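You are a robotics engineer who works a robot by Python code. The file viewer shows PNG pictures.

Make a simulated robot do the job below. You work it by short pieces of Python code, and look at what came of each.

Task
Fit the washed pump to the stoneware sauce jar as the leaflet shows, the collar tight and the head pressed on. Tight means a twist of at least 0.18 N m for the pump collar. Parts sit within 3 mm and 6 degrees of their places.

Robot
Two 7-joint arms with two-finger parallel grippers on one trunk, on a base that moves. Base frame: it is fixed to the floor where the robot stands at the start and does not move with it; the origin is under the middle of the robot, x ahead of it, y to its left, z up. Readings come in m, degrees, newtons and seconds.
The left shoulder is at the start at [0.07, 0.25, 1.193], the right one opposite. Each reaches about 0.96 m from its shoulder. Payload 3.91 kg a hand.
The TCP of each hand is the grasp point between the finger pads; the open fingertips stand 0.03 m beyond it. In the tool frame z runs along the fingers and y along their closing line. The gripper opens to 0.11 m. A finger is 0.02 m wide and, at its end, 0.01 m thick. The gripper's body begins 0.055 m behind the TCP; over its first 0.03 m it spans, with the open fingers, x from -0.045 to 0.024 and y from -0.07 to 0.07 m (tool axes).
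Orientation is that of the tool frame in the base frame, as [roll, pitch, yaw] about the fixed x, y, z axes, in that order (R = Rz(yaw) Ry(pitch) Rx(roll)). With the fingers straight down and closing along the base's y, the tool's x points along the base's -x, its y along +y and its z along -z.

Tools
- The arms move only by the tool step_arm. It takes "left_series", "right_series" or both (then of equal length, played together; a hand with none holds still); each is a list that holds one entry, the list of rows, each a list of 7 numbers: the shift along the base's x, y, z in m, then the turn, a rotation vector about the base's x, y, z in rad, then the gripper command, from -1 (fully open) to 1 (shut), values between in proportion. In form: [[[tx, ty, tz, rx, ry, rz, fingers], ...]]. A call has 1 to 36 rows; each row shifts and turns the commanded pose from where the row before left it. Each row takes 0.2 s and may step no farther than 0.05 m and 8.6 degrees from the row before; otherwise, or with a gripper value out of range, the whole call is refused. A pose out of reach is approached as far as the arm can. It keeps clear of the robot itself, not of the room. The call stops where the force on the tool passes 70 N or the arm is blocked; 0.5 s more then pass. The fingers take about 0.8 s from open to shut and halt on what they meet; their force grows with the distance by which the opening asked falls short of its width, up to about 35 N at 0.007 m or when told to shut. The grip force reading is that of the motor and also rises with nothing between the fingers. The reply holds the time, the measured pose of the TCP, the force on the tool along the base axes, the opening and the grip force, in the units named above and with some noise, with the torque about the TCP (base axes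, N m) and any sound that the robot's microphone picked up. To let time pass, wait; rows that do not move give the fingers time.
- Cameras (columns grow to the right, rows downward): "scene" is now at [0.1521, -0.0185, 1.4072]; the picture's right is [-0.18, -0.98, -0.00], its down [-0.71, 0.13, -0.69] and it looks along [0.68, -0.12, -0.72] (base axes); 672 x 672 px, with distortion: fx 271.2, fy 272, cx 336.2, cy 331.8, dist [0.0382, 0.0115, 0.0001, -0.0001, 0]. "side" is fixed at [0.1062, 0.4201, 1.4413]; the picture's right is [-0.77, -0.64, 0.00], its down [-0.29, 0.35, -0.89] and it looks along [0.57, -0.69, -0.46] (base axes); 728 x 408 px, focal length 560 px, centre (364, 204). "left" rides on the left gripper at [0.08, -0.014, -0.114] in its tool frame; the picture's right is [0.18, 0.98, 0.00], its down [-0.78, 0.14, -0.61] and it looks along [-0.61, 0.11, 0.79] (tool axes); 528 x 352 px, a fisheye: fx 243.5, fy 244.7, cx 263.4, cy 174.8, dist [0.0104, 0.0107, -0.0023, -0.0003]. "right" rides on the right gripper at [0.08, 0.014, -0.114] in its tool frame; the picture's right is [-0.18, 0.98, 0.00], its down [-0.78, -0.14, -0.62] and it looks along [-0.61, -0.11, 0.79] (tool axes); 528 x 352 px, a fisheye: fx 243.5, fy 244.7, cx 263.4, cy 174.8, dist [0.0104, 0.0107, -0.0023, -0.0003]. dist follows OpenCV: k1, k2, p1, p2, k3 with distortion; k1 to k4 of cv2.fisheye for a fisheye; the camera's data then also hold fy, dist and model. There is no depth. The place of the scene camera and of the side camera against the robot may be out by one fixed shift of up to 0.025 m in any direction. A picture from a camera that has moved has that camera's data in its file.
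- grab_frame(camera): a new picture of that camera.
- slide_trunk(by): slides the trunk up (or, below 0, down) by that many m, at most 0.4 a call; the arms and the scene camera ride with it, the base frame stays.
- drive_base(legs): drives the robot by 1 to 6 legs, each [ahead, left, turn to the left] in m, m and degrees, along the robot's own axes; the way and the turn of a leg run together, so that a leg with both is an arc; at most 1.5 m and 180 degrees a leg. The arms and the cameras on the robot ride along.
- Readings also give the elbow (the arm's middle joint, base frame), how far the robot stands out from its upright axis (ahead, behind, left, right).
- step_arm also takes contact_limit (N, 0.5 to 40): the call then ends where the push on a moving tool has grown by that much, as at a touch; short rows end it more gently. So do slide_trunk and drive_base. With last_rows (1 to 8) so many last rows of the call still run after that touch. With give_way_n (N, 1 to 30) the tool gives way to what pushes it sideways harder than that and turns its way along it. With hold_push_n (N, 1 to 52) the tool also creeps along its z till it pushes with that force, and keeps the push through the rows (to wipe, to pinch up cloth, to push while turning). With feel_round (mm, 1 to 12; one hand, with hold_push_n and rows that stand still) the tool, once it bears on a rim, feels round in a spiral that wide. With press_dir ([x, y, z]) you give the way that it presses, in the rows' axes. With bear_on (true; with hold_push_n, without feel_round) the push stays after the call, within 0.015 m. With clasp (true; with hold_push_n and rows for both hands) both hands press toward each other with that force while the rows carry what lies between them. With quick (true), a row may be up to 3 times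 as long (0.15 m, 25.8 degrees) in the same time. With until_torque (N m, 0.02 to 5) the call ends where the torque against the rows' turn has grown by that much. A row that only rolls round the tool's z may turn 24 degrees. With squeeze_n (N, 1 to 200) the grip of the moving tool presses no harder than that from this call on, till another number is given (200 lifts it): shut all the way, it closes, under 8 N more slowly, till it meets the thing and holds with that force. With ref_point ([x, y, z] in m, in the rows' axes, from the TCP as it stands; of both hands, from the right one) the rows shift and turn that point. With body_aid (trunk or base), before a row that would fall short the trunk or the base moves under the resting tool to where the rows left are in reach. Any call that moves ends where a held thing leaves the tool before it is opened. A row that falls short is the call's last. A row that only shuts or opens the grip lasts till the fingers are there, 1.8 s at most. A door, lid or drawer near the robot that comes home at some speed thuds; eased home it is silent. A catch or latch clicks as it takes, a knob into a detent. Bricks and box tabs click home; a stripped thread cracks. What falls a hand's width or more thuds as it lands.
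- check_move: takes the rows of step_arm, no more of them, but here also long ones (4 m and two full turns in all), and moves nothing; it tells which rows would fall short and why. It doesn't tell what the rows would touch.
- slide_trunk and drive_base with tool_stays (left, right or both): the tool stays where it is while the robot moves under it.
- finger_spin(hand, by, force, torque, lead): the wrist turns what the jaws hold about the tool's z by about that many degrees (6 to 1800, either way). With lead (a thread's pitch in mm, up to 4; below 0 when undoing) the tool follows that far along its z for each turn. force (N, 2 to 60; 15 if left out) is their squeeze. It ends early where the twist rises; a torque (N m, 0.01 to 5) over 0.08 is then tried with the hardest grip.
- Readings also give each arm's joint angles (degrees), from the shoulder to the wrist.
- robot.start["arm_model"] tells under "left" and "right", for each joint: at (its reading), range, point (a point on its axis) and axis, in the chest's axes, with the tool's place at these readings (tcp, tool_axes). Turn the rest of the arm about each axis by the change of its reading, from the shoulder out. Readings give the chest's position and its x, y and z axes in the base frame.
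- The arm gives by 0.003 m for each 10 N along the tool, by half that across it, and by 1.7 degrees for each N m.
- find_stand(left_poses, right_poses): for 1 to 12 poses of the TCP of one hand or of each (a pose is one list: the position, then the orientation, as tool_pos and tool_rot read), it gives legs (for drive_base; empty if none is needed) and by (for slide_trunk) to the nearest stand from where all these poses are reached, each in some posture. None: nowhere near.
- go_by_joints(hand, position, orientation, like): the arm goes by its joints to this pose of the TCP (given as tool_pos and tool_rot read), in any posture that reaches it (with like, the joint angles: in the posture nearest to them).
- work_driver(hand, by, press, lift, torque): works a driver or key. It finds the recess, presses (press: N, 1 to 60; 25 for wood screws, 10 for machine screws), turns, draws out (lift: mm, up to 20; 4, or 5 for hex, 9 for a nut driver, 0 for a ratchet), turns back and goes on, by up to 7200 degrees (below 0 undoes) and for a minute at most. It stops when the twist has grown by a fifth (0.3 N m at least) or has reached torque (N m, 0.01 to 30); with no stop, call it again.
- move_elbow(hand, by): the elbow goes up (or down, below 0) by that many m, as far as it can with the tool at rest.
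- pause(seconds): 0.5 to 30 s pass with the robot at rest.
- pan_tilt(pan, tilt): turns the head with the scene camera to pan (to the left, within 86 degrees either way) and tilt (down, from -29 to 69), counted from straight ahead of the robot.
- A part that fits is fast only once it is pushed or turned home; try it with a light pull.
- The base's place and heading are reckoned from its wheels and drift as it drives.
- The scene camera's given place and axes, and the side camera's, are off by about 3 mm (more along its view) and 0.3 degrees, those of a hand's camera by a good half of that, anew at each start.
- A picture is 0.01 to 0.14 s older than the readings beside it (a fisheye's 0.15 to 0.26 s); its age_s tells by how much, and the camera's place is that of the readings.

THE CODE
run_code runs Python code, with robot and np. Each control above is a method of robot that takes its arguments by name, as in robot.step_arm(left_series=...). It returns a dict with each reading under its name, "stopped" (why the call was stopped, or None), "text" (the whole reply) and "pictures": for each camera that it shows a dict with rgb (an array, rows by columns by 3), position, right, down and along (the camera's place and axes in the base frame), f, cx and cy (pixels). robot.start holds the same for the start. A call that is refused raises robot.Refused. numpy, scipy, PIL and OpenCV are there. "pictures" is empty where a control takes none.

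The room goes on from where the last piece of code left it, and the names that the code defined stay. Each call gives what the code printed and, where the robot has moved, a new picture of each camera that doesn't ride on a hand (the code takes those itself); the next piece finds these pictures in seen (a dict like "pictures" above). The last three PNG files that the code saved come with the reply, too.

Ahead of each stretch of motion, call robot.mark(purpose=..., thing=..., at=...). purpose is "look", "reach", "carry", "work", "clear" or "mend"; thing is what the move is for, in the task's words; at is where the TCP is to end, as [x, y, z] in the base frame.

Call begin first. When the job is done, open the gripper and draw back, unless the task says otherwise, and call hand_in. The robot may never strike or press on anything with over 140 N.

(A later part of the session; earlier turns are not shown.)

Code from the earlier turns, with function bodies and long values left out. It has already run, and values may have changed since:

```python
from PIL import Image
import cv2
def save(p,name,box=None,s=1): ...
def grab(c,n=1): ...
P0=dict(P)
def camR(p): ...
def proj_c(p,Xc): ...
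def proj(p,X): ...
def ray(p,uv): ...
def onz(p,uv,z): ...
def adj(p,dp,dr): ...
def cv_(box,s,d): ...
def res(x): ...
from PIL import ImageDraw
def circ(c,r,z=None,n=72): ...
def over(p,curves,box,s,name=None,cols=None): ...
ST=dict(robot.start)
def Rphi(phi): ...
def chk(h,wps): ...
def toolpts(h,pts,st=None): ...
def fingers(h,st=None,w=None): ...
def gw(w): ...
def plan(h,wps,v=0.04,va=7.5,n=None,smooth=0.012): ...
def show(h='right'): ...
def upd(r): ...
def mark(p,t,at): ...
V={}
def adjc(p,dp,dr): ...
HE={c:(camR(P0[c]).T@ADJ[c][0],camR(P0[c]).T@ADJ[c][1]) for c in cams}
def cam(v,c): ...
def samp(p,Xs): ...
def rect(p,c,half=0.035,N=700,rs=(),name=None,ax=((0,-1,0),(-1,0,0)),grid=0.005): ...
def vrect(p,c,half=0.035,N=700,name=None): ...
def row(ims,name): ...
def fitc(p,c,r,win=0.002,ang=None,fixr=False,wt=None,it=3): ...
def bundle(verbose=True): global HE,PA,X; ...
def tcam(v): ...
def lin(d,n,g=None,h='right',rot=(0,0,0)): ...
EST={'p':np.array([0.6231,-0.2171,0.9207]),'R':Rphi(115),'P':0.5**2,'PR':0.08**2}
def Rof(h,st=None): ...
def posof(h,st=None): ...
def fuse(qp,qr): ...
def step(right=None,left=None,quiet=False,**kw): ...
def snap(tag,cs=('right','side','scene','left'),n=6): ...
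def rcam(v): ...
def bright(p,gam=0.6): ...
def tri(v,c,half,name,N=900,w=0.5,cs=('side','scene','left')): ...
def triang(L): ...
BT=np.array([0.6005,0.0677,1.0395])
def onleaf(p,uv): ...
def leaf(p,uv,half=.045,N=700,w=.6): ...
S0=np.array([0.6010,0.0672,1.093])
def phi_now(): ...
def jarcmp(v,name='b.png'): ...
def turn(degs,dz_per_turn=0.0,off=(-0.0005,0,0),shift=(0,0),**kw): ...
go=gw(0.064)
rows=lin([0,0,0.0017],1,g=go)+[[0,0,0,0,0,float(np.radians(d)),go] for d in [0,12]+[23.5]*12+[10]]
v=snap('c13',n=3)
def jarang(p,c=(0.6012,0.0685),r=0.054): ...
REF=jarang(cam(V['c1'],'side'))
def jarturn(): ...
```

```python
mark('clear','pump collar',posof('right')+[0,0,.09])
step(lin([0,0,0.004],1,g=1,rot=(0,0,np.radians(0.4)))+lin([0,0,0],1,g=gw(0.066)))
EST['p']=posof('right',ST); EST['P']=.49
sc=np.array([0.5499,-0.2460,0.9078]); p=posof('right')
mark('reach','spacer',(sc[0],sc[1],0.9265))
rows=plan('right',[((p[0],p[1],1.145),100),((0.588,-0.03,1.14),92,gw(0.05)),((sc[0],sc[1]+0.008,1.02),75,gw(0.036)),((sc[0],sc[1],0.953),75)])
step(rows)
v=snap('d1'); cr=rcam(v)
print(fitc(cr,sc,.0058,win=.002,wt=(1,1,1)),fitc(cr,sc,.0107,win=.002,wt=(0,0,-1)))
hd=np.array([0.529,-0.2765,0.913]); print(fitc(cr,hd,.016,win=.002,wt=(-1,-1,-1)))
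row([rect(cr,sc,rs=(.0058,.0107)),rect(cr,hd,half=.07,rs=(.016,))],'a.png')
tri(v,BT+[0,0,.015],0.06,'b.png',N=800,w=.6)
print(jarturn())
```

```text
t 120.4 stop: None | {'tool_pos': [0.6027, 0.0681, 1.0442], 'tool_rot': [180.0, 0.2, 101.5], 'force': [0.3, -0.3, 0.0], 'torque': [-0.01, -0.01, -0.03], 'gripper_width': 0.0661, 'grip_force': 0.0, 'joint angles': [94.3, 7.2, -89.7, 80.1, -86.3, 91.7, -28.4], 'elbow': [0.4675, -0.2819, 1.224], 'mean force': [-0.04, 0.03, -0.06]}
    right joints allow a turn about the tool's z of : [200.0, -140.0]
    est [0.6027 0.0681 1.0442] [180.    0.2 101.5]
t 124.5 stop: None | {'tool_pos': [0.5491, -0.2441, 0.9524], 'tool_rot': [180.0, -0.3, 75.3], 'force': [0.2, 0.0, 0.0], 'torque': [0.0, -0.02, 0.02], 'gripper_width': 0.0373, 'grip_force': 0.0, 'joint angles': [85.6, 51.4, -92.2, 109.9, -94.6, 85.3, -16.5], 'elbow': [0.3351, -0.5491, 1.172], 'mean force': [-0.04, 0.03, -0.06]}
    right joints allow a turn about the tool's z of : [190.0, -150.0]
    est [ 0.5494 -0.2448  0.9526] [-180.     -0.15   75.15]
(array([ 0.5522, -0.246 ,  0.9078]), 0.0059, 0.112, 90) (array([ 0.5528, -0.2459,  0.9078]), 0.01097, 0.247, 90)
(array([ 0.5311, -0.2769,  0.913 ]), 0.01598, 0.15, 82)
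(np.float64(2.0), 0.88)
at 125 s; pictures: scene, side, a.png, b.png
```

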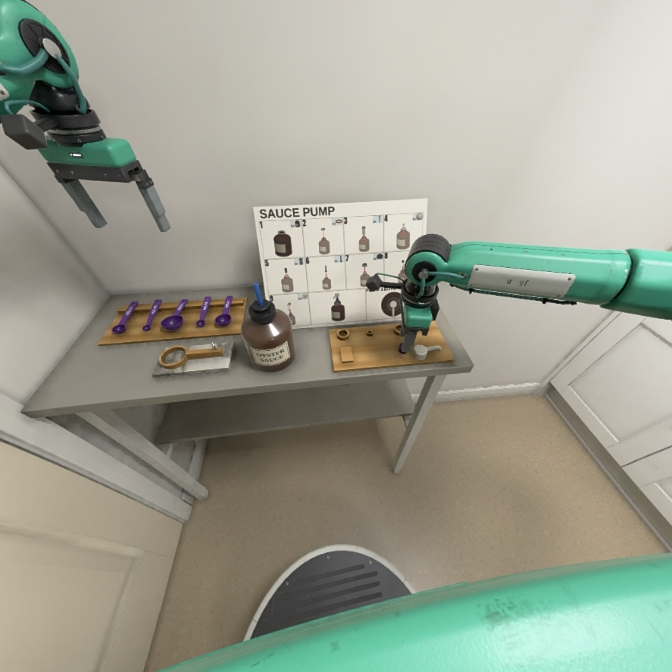

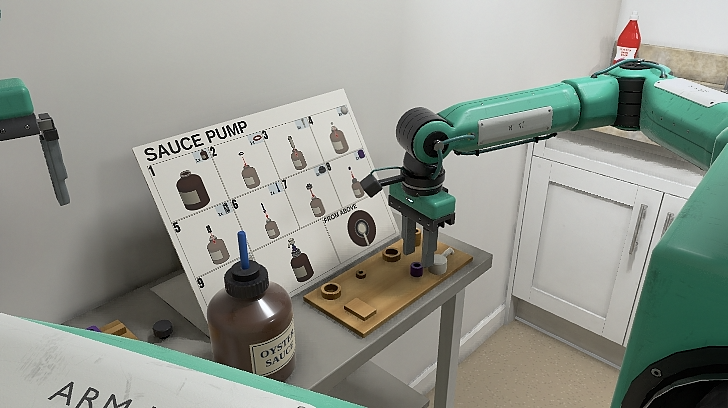

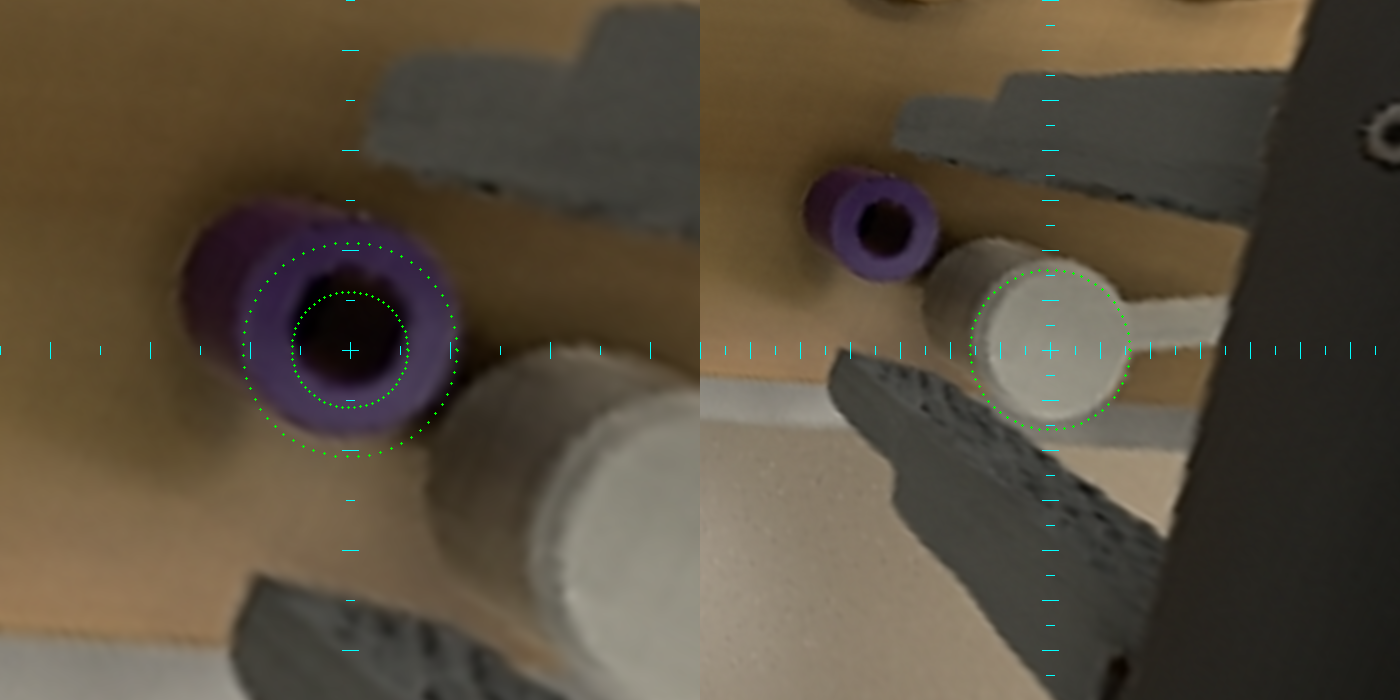

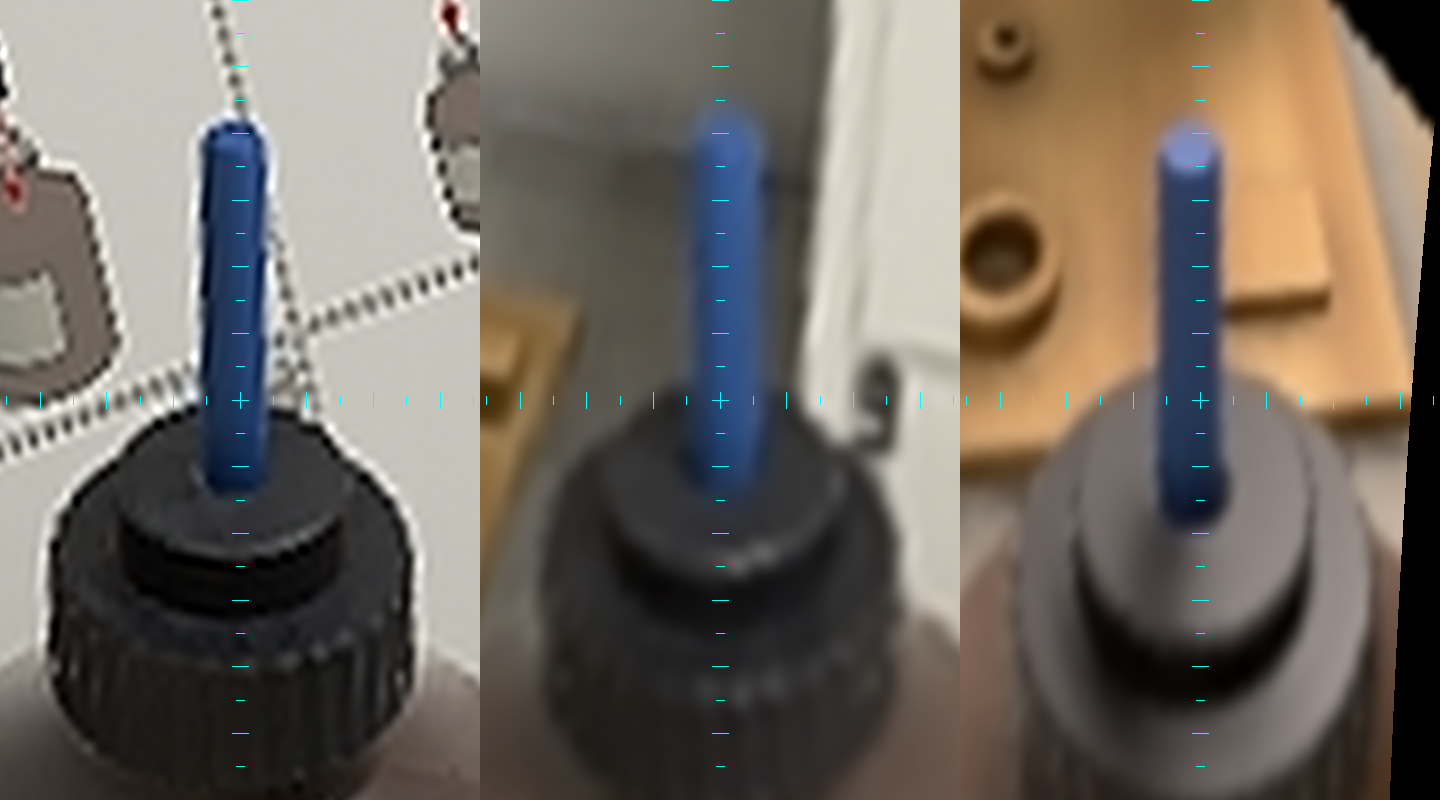

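```python
step(plan('right',[((0.5522,-0.2460,0.9268),75)],v=0.013)+lin([0,0,0],1,g=1),squeeze_n=15)
v=snap('d2',('right',),3); print(fitc(tcam(v),[0,0,.019],.0058,win=.002,wt=(1,1,1)))
rect(bright(tcam(v)),[0,0,.019],half=.03,N=500,name='b.png')
assert 0.018<ST['right_gripper_width']<0.023
p=posof('right'); S0=np.array([0.6012,0.0672,1.093])
mark('carry','spacer',(S0[0],S0[1],1.08))
step(plan('right',[(p+[0,0,0.05],75),((0.59,-0.03,1.155),108),((S0[0],S0[1]-0.008,1.165),113),((S0[0],S0[1],1.139),113)],v=0.037))
v=snap('d3'); cr=rcam(v)
tri(v,S0+[0,0,.005],0.035,'a.png',N=700,w=.55,cs=('side','scene','left','right'))
```

```text
t 127.0 stop: None | {'tool_pos': [0.5516, -0.2443, 0.9265], 'tool_rot': [180.0, 0.1, 75.2], 'force': [0.1, -0.5, -0.3], 'torque': [-0.04, 0.05, 0.03], 'gripper_width': 0.0207, 'grip_force': 13.5, 'joint angles': [84.0, 50.6, -94.1, 108.6, -96.7, 83.0, -16.6], 'elbow': [0.3377, -0.5477, 1.166], 'mean force': [-0.04, 0.03, -0.06]}
    right joints allow a turn about the tool's z of : [190.0, -150.0]
    est [ 0.552  -0.2453  0.9267] [180.     0.04  75.07]
(array([-0.0003, -0.0007,  0.019 ]), 0.00559, 0.227, 90)
t 130.3 stop: None | {'tool_pos': [0.5994, 0.068, 1.1377], 'tool_rot': [179.8, 0.0, 112.8], 'force': [0.8, -0.6, 0.1], 'torque': [-0.01, 0.05, -0.01], 'gripper_width': 0.0207, 'grip_force': 13.7, 'joint angles': [100.3, 6.3, -84.1, 77.3, -81.8, 98.8, -40.7], 'elbow': [0.4639, -0.2753, 1.2695], 'mean force': [-0.04, 0.03, -0.06]}
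    right joints allow a turn about the tool's z of : [220.0, -130.0]
    est [0.6002 0.0677 1.1383] [179.94   0.   112.94]
at 130 s; pictures: scene, side, b.png, a.png
```

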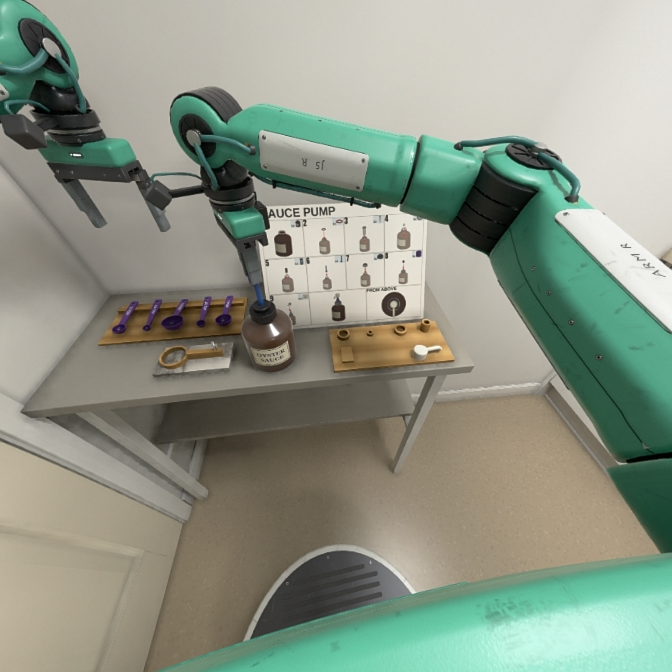

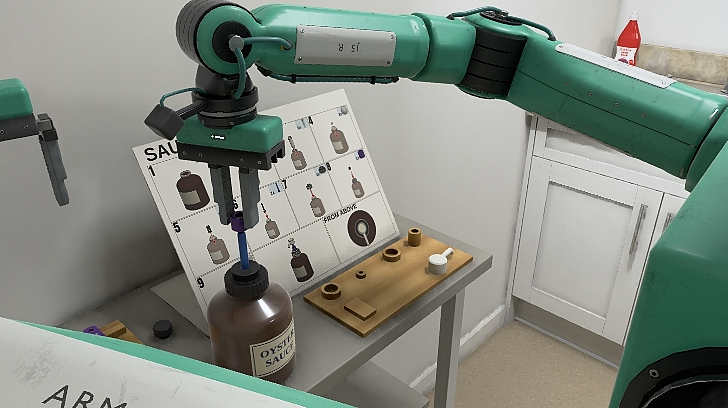

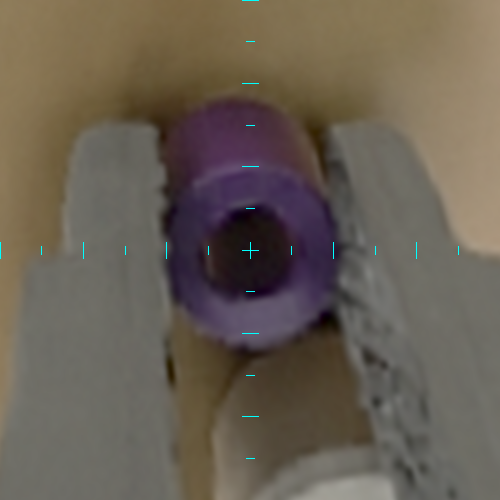

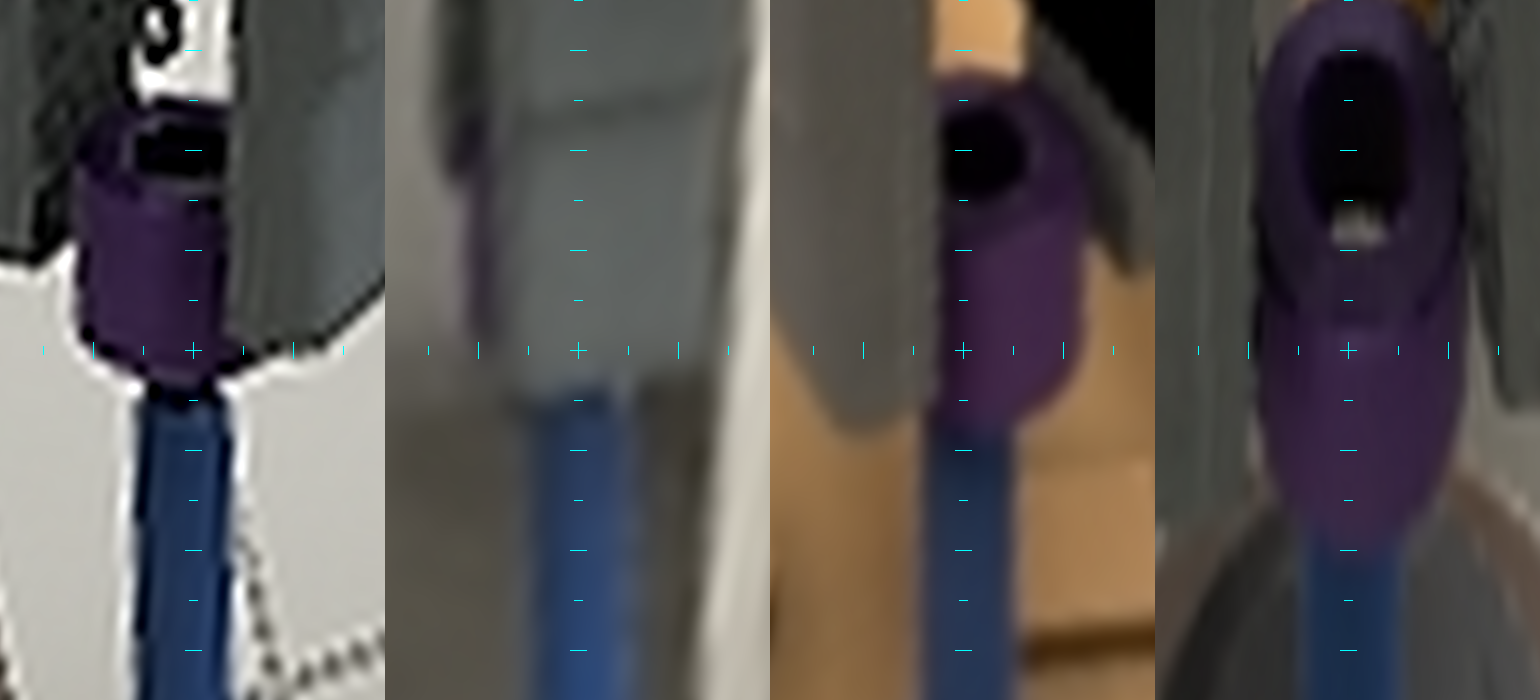

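```python
step(lin([0.0011,-0.0008,-0.005],2))
v=snap('d4'); cr=rcam(v)
tri(v,S0+[0,0,.005],0.035,'a.png',N=700,w=.55,cs=('side','scene','left','right'))
```

```text
t 131.8 stop: None | {'tool_pos': [0.603, 0.0669, 1.1329], 'tool_rot': [180.0, 0.0, 113.0], 'force': [-0.2, 0.5, 0.1], 'torque': [0.02, 0.03, 0.02], 'gripper_width': 0.0207, 'grip_force': 13.3, 'joint angles': [100.0, 6.6, -84.3, 77.5, -82.0, 98.6, -40.9], 'elbow': [0.4625, -0.2784, 1.2697], 'mean force': [-0.04, 0.03, -0.06]}
    right joints allow a turn about the tool's z of : [220.0, -130.0]
    est [0.6019 0.0669 1.1331] [179.96   0.   112.96]
at 132 s; pictures: scene, side, a.png
```

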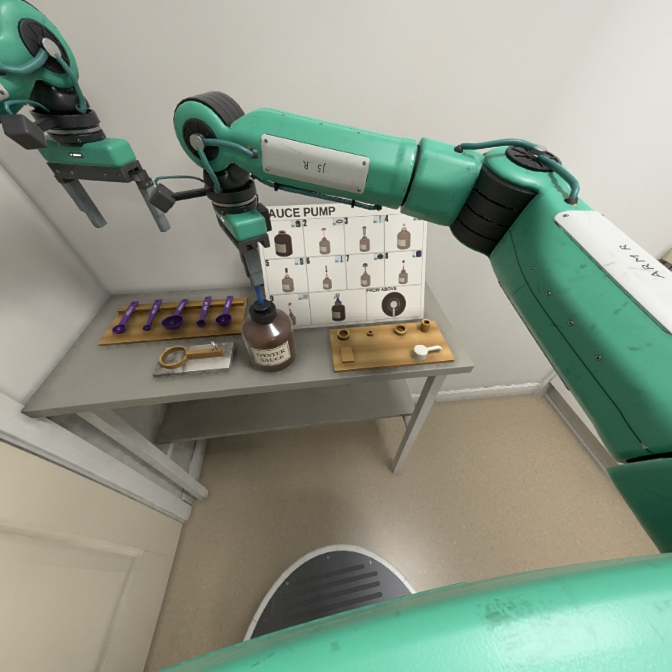

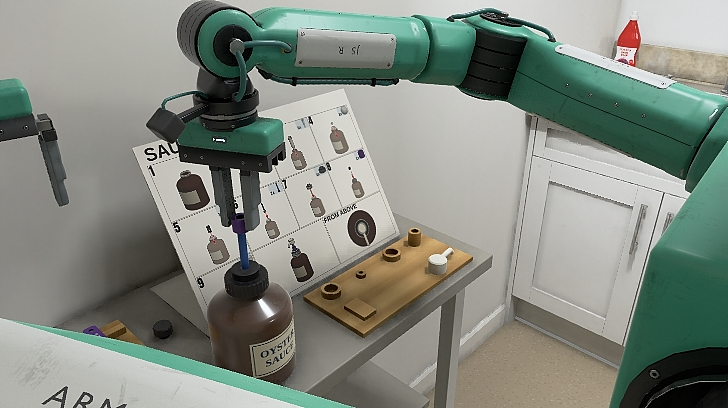

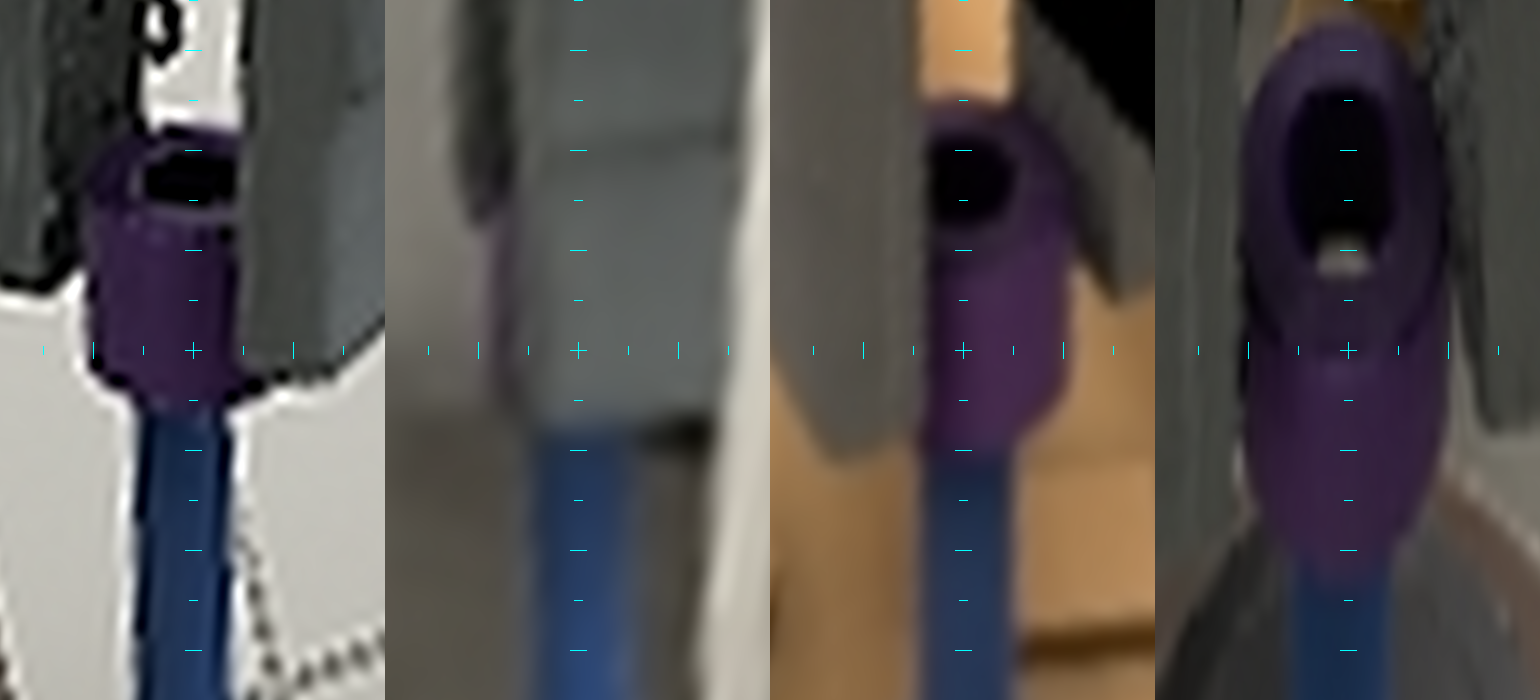

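```python
step(lin([0.0001,0.001,-0.0008],1)+lin([0,0,-0.006],3)+lin([0,0,-0.04],8)+lin([0,0,-0.012],8),contact_limit=3.5)
v=snap('d5'); cr=rcam(v)
tri(v,S0+[0,0,-.02],0.05,'a.png',N=700,w=.55,cs=('side','scene','left','right'))
```

```text
t 136.0 stop: stopped in row 19 (right hand): the force on the tool changed by as much as was asked; the commanded pose now lies on the row's line, as far along as the tool got | {'tool_pos': [0.6007, 0.0674, 1.0788], 'tool_rot': [179.9, -0.1, 113.0], 'force': [-1.1, 2.9, -0.3], 'torque': [0.1, 0.01, 0.01], 'gripper_width': 0.0207, 'grip_force': 13.3, 'joint angles': [96.1, 7.4, -86.7, 79.8, -85.0, 94.8, -40.2], 'elbow': [0.4686, -0.2823, 1.2395], 'mean force': [-0.04, 0.03, -0.06]}
    right joints allow a turn about the tool's z of : [210.0, -130.0]
    stopped in row 19 (right hand) : the force on the tool changed by as much as was asked; the commanded pose now lies on the row's line, as far along as the tool got
    est [0.6007 0.0674 1.0788] [179.93  -0.04 112.97]
at 136 s; pictures: scene, side, a.png
```

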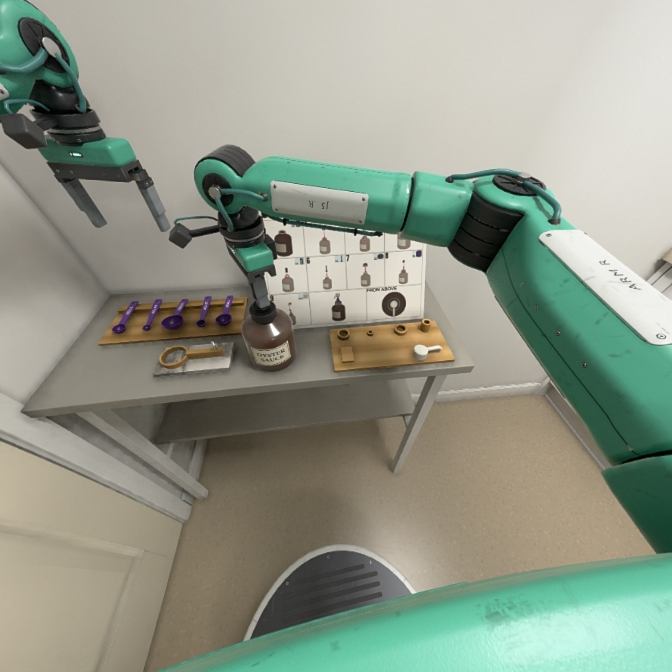

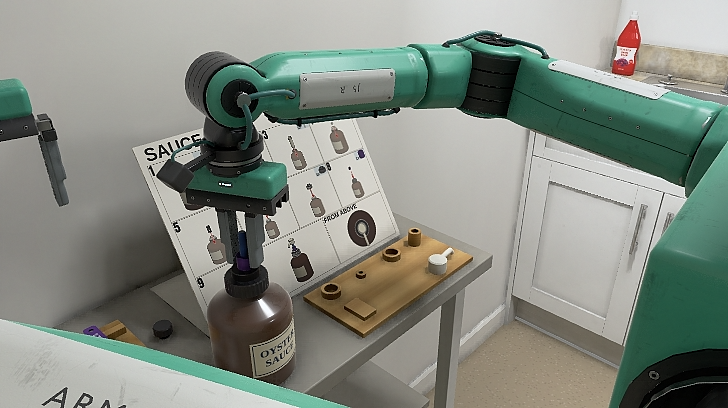

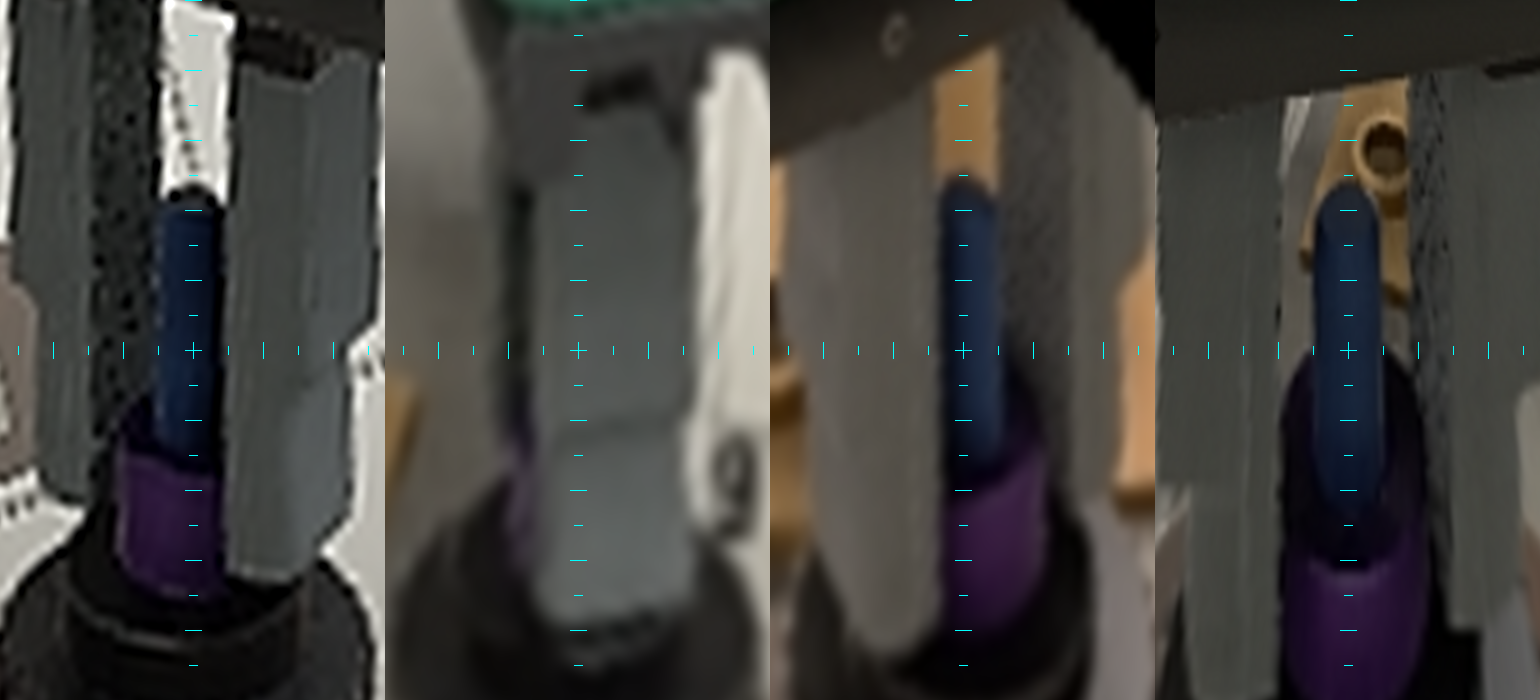

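```python
mark('clear','spacer',posof('right')+[0,0,.06])
step(lin([0,0,0],1,g=gw(0.036)))
v=snap('d6',('side','scene','right'))
def unroll(p,c,r=0.054,a0=120,a1=250):
    a=np.radians(np.arange(a0,a1,0.1)); z=np.linspace(0.975,0.89,250)
    A,Z=np.meshgrid(a,z); im=Image.fromarray(np.clip(samp(p,np.stack([c[0]+r*np.cos(A),c[1]+r*np.sin(A),Z],-1)),0,255).astype(np.uint8)); d=ImageDraw.Draw(im)
    for t in range(a0,a1,10): d.line([(t-a0)*10,0,(t-a0)*10,15],fill='cyan'); d.text(((t-a0)*10+2,2),str(t),fill='cyan')
    return im
def col(ims,name):
    o=Image.new('RGB',(max(i.width for i in ims),sum(i.height for i in ims)));y=0
    for i in ims:o.paste(i,(0,y));y+=i.height
    o.save(name)
col([unroll(cam(v,'scene'),(0.6008,0.0678)),unroll(cam(v,'side'),(0.6012,0.0685)),unroll(bright(rcam(V['c10'])),(0.6008,0.0675)),unroll(bright(rcam(V['k4'])),(0.6005,0.0675))],'a.png')
hd=np.array([0.529,-0.2765,0.913])
row([rect(p,hd-[0,0.025,.004],half=.05,N=500) for p in(adjc(P0['right'],*HE['right']),cam(V['g1'],'right'),rcam(V['b3']))],'b.png')
tri(v,np.array([0.6008,0.068,0.94]),0.07,'c.png',N=600,w=1,cs=('side','scene'))
```

```text
t 136.7 stop: None | {'tool_pos': [0.6014, 0.0655, 1.0804], 'tool_rot': [180.0, -0.1, 113.0], 'force': [-0.1, -0.4, 0.0], 'torque': [0.0, 0.0, 0.01], 'gripper_width': 0.0357, 'grip_force': 0.1, 'joint angles': [96.1, 7.4, -86.7, 79.7, -85.0, 94.8, -40.2], 'elbow': [0.4686, -0.2823, 1.2395], 'mean force': [-0.04, 0.53, -0.23]}
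    left_mean force : [-0.23, -0.01, 0.0]
    right_mean force : [-0.04, 0.53, -0.23]
    right joints allow a turn about the tool's z of : [210.0, -130.0]
    est [0.6011 0.0664 1.0796] [179.95  -0.06 112.98]
at 137 s; pictures: scene, side, a.png, b.png, c.png
```

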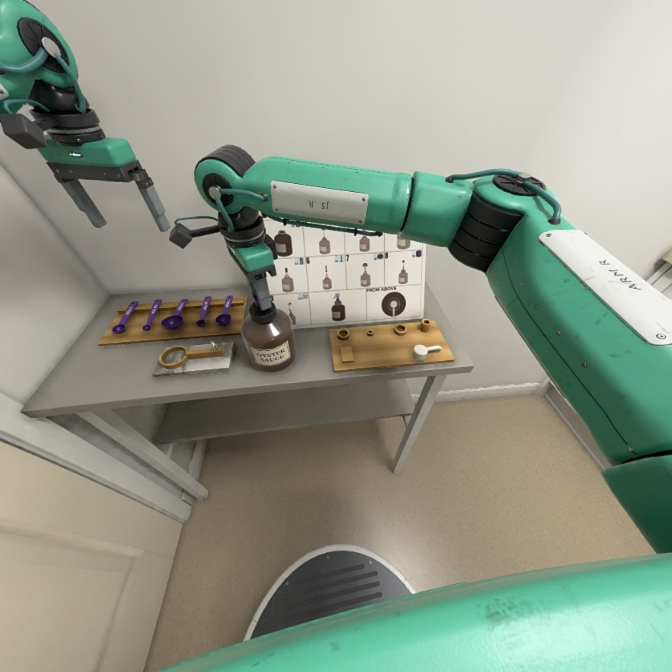

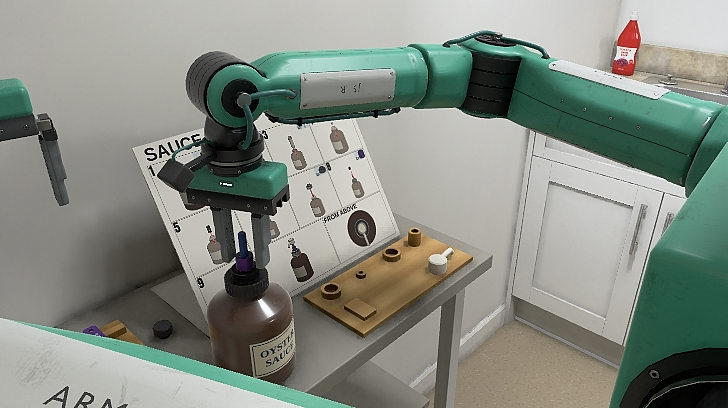

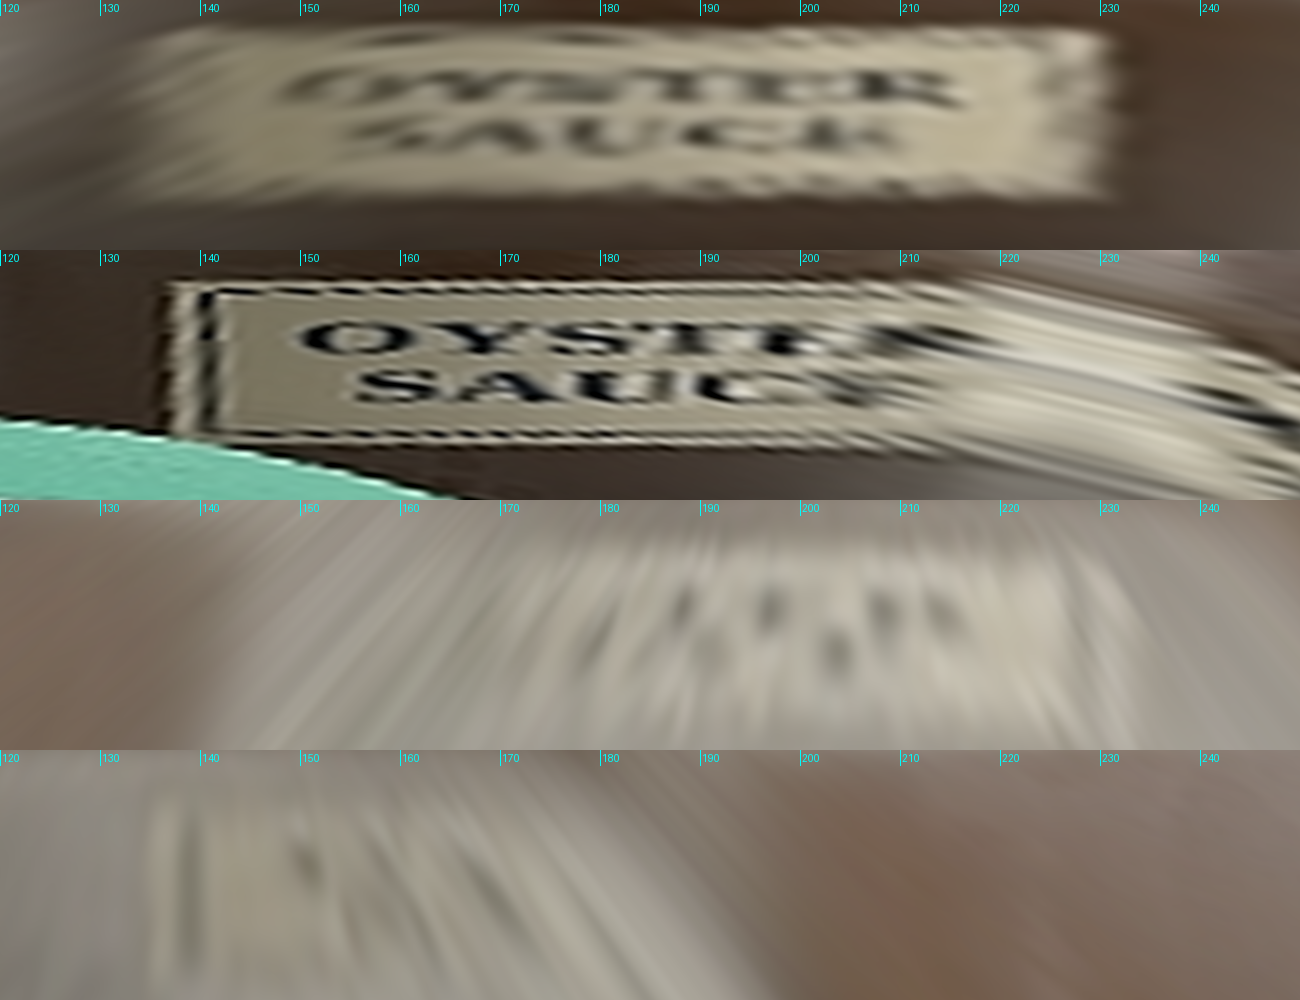

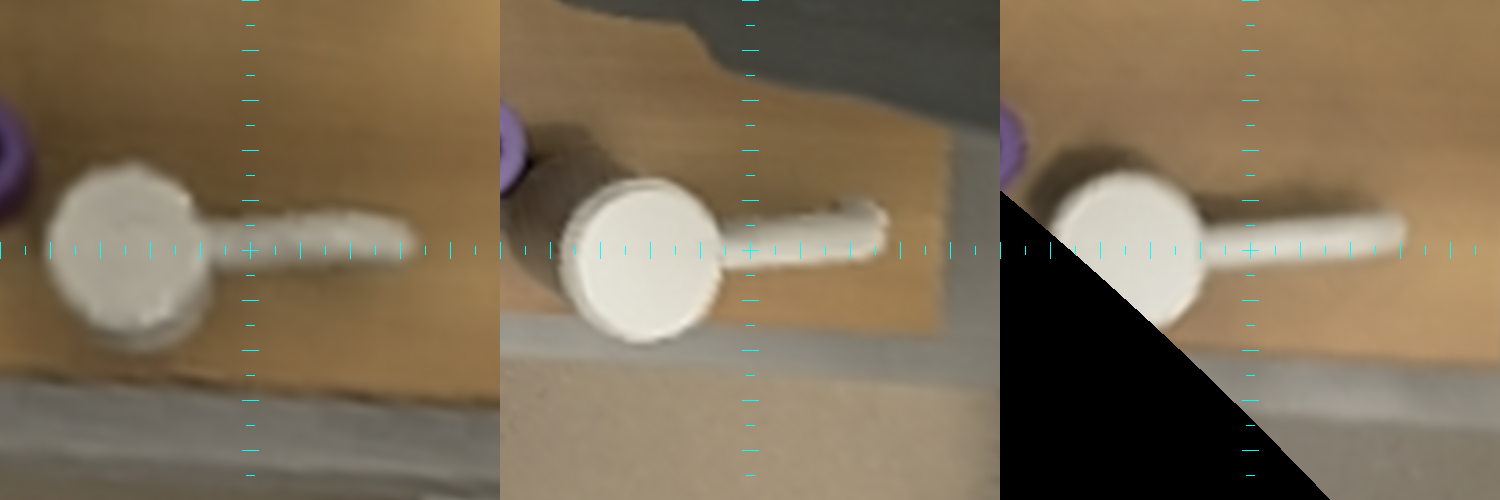

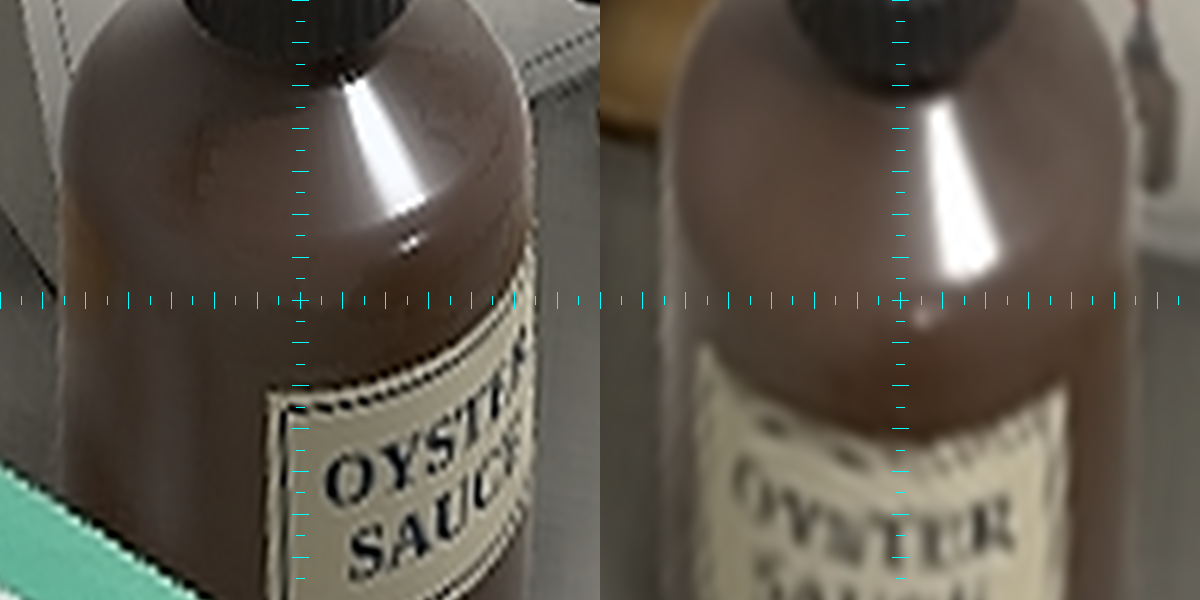

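```python
p=posof('right'); hd=np.array([0.5300,-0.2767,0.913])
mark('reach','pump head',(hd[0],hd[1],0.924))
step(plan('right',[((p[0],p[1],1.145),112),((0.583,-0.04,1.14),106,gw(0.044)),((hd[0],hd[1]+0.008,1.02),94.5,gw(0.05)),((hd[0],hd[1],0.958),94.5)]))
v=snap('h1'); cr=rcam(v)
print(fitc(cr,hd,.016,win=.002,wt=(-1,-1,-1)))
row([rect(cr,hd,rs=(.0145,.016)),rect(cr,hd-[0,0.025,.004],half=.05)],'a.png')
tri(v,BT+[0,0,.015],0.06,'b.png',N=800,w=.6)
```

```text
t 140.8 stop: None | {'tool_pos': [0.5308, -0.2765, 0.9578], 'tool_rot': [180.0, 0.3, 94.7], 'force': [0.1, -1.2, -0.4], 'torque': [0.01, -0.02, -0.03], 'gripper_width': 0.0484, 'grip_force': 0.1, 'joint angles': [84.8, 56.6, -90.7, 113.0, -95.0, 86.5, -38.0], 'elbow': [0.3062, -0.5705, 1.1755], 'mean force': [-0.04, 0.53, -0.23]}
    right joints allow a turn about the tool's z of : [210.0, -130.0]
    est [ 0.5305 -0.2766  0.9579] [180.     0.08  94.55]
(array([ 0.5294, -0.2752,  0.913 ]), 0.01599, 0.117, 85)
at 141 s; pictures: scene, side, a.png, b.png
```

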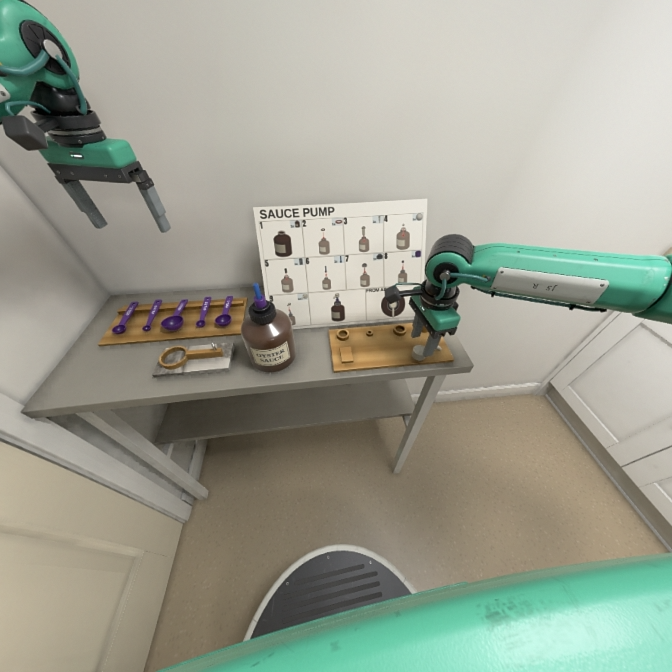

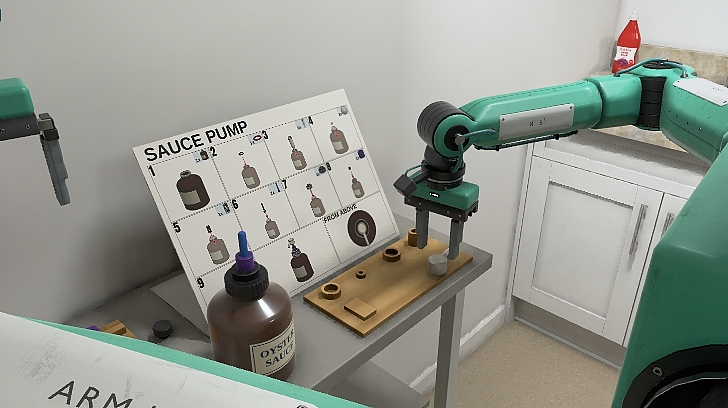

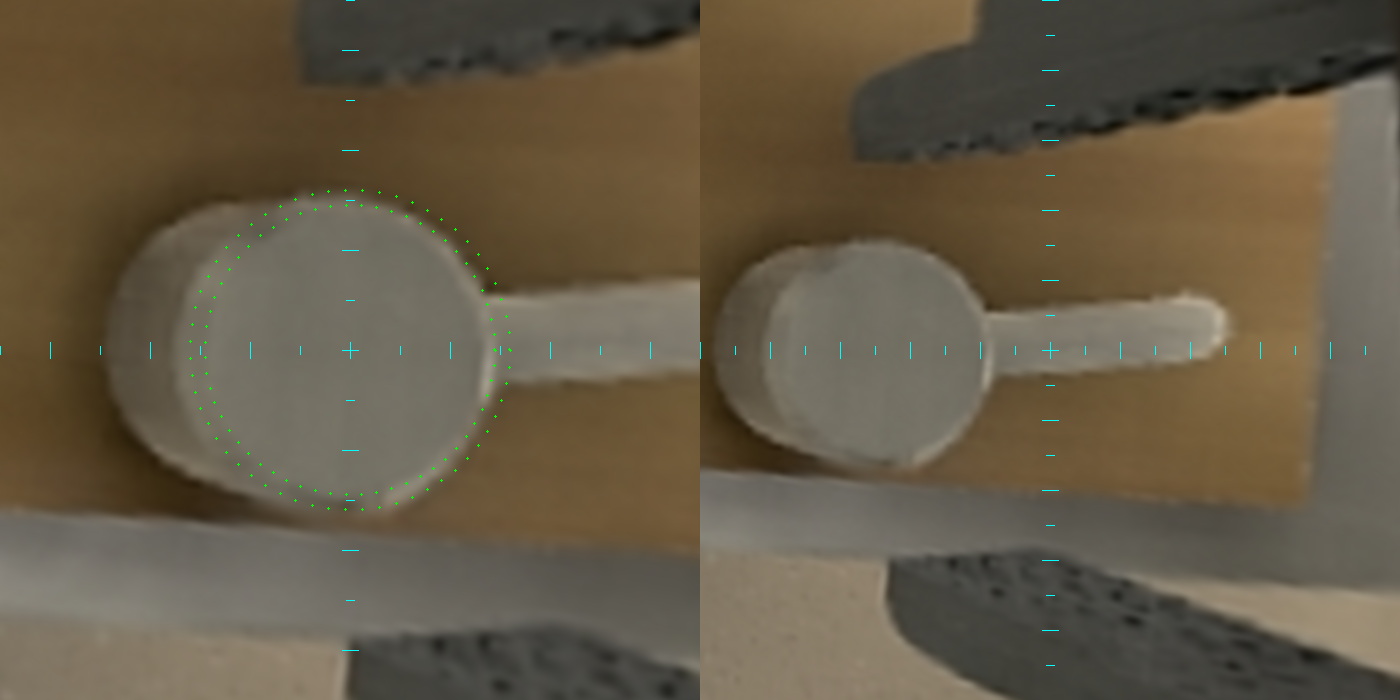

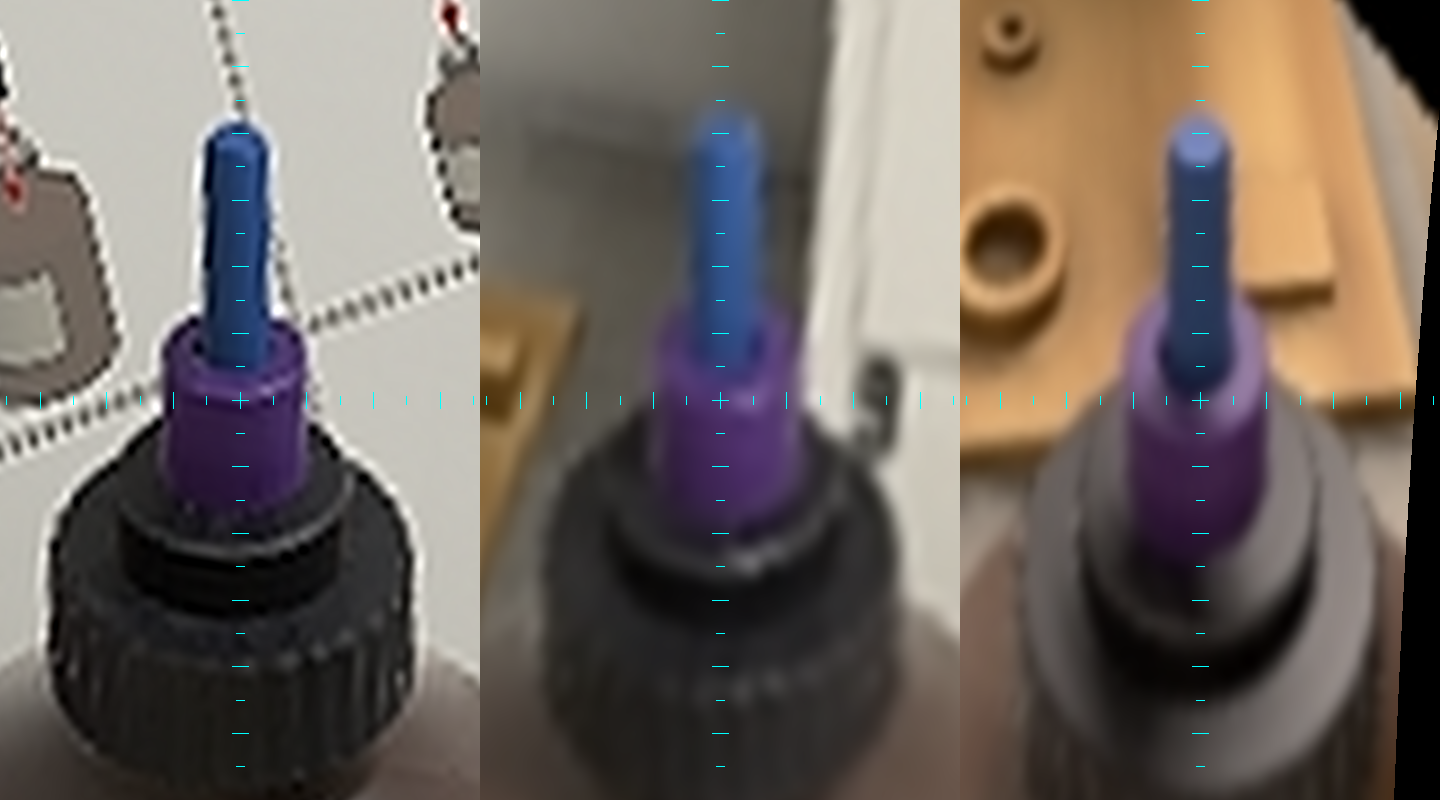

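```python
step(plan('right',[((0.5295,-0.2756,0.9235),94.3)],v=0.015)+lin([0,0,0],1,g=1),squeeze_n=200)
v=snap('h2',('right',),3); print(fitc(tcam(v),[0,0,.0105],.016,win=.002,wt=(-1,-1,-1)))
assert 0.028<ST['right_gripper_width']<0.034
p=posof('right')
mark('carry','pump head',(S0[0],S0[1],1.115))
rows=plan('right',[(p+[0,0,0.05],94),((0.585,-0.035,1.152),22),((S0[0],S0[1]-0.008,1.162),4),((S0[0],S0[1],1.137),4)],v=0.037)
print(robot.check_move(right_series=[rows])['text'])
step(rows)
v=snap('h3'); cr=rcam(v)
tri(v,S0+[0,0,.005],0.035,'a.png',N=600,w=.7,cs=('side','scene','left','right'))
row([rect(bright(tcam(V[k])),[0,0,.0145],half=.04,N=500) for k in('h2','h3')],'b.png')
```

```text
t 142.9 stop: None | {'tool_pos': [0.5311, -0.2768, 0.9242], 'tool_rot': [-179.7, 0.1, 94.0], 'force': [-0.5, -0.7, 0.2], 'torque': [0.01, 0.0, -0.02], 'gripper_width': 0.031, 'grip_force': 34.5, 'joint angles': [81.6, 56.1, -91.9, 112.1, -97.8, 83.7, -37.6], 'elbow': [0.3085, -0.5714, 1.1596], 'mean force': [-0.04, 0.53, -0.23]}
    right joints allow a turn about the tool's z of : [210.0, -130.0]
    est [ 0.5301 -0.2761  0.9238] [-179.93    0.02   94.23]
(array([-0.0007,  0.    ,  0.0105]), 0.0158, 0.198, 73)
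every row is in reach
t 147.2 stop: None | {'tool_pos': [0.603, 0.067, 1.1377], 'tool_rot': [180.0, 0.1, 4.2], 'force': [0.8, -0.4, -0.3], 'torque': [0.0, 0.02, 0.02], 'gripper_width': 0.031, 'grip_force': 35.0, 'joint angles': [102.0, 6.4, -86.4, 76.8, -79.6, 97.4, 67.3], 'elbow': [0.4577, -0.2761, 1.2786], 'mean force': [-0.04, 0.53, -0.23]}
    right joints allow a turn about the tool's z of : [110.0, -240.0]
    est [0.6023 0.0671 1.1374] [180.     0.02   4.04]
at 147 s; pictures: scene, side, a.png, b.png
```

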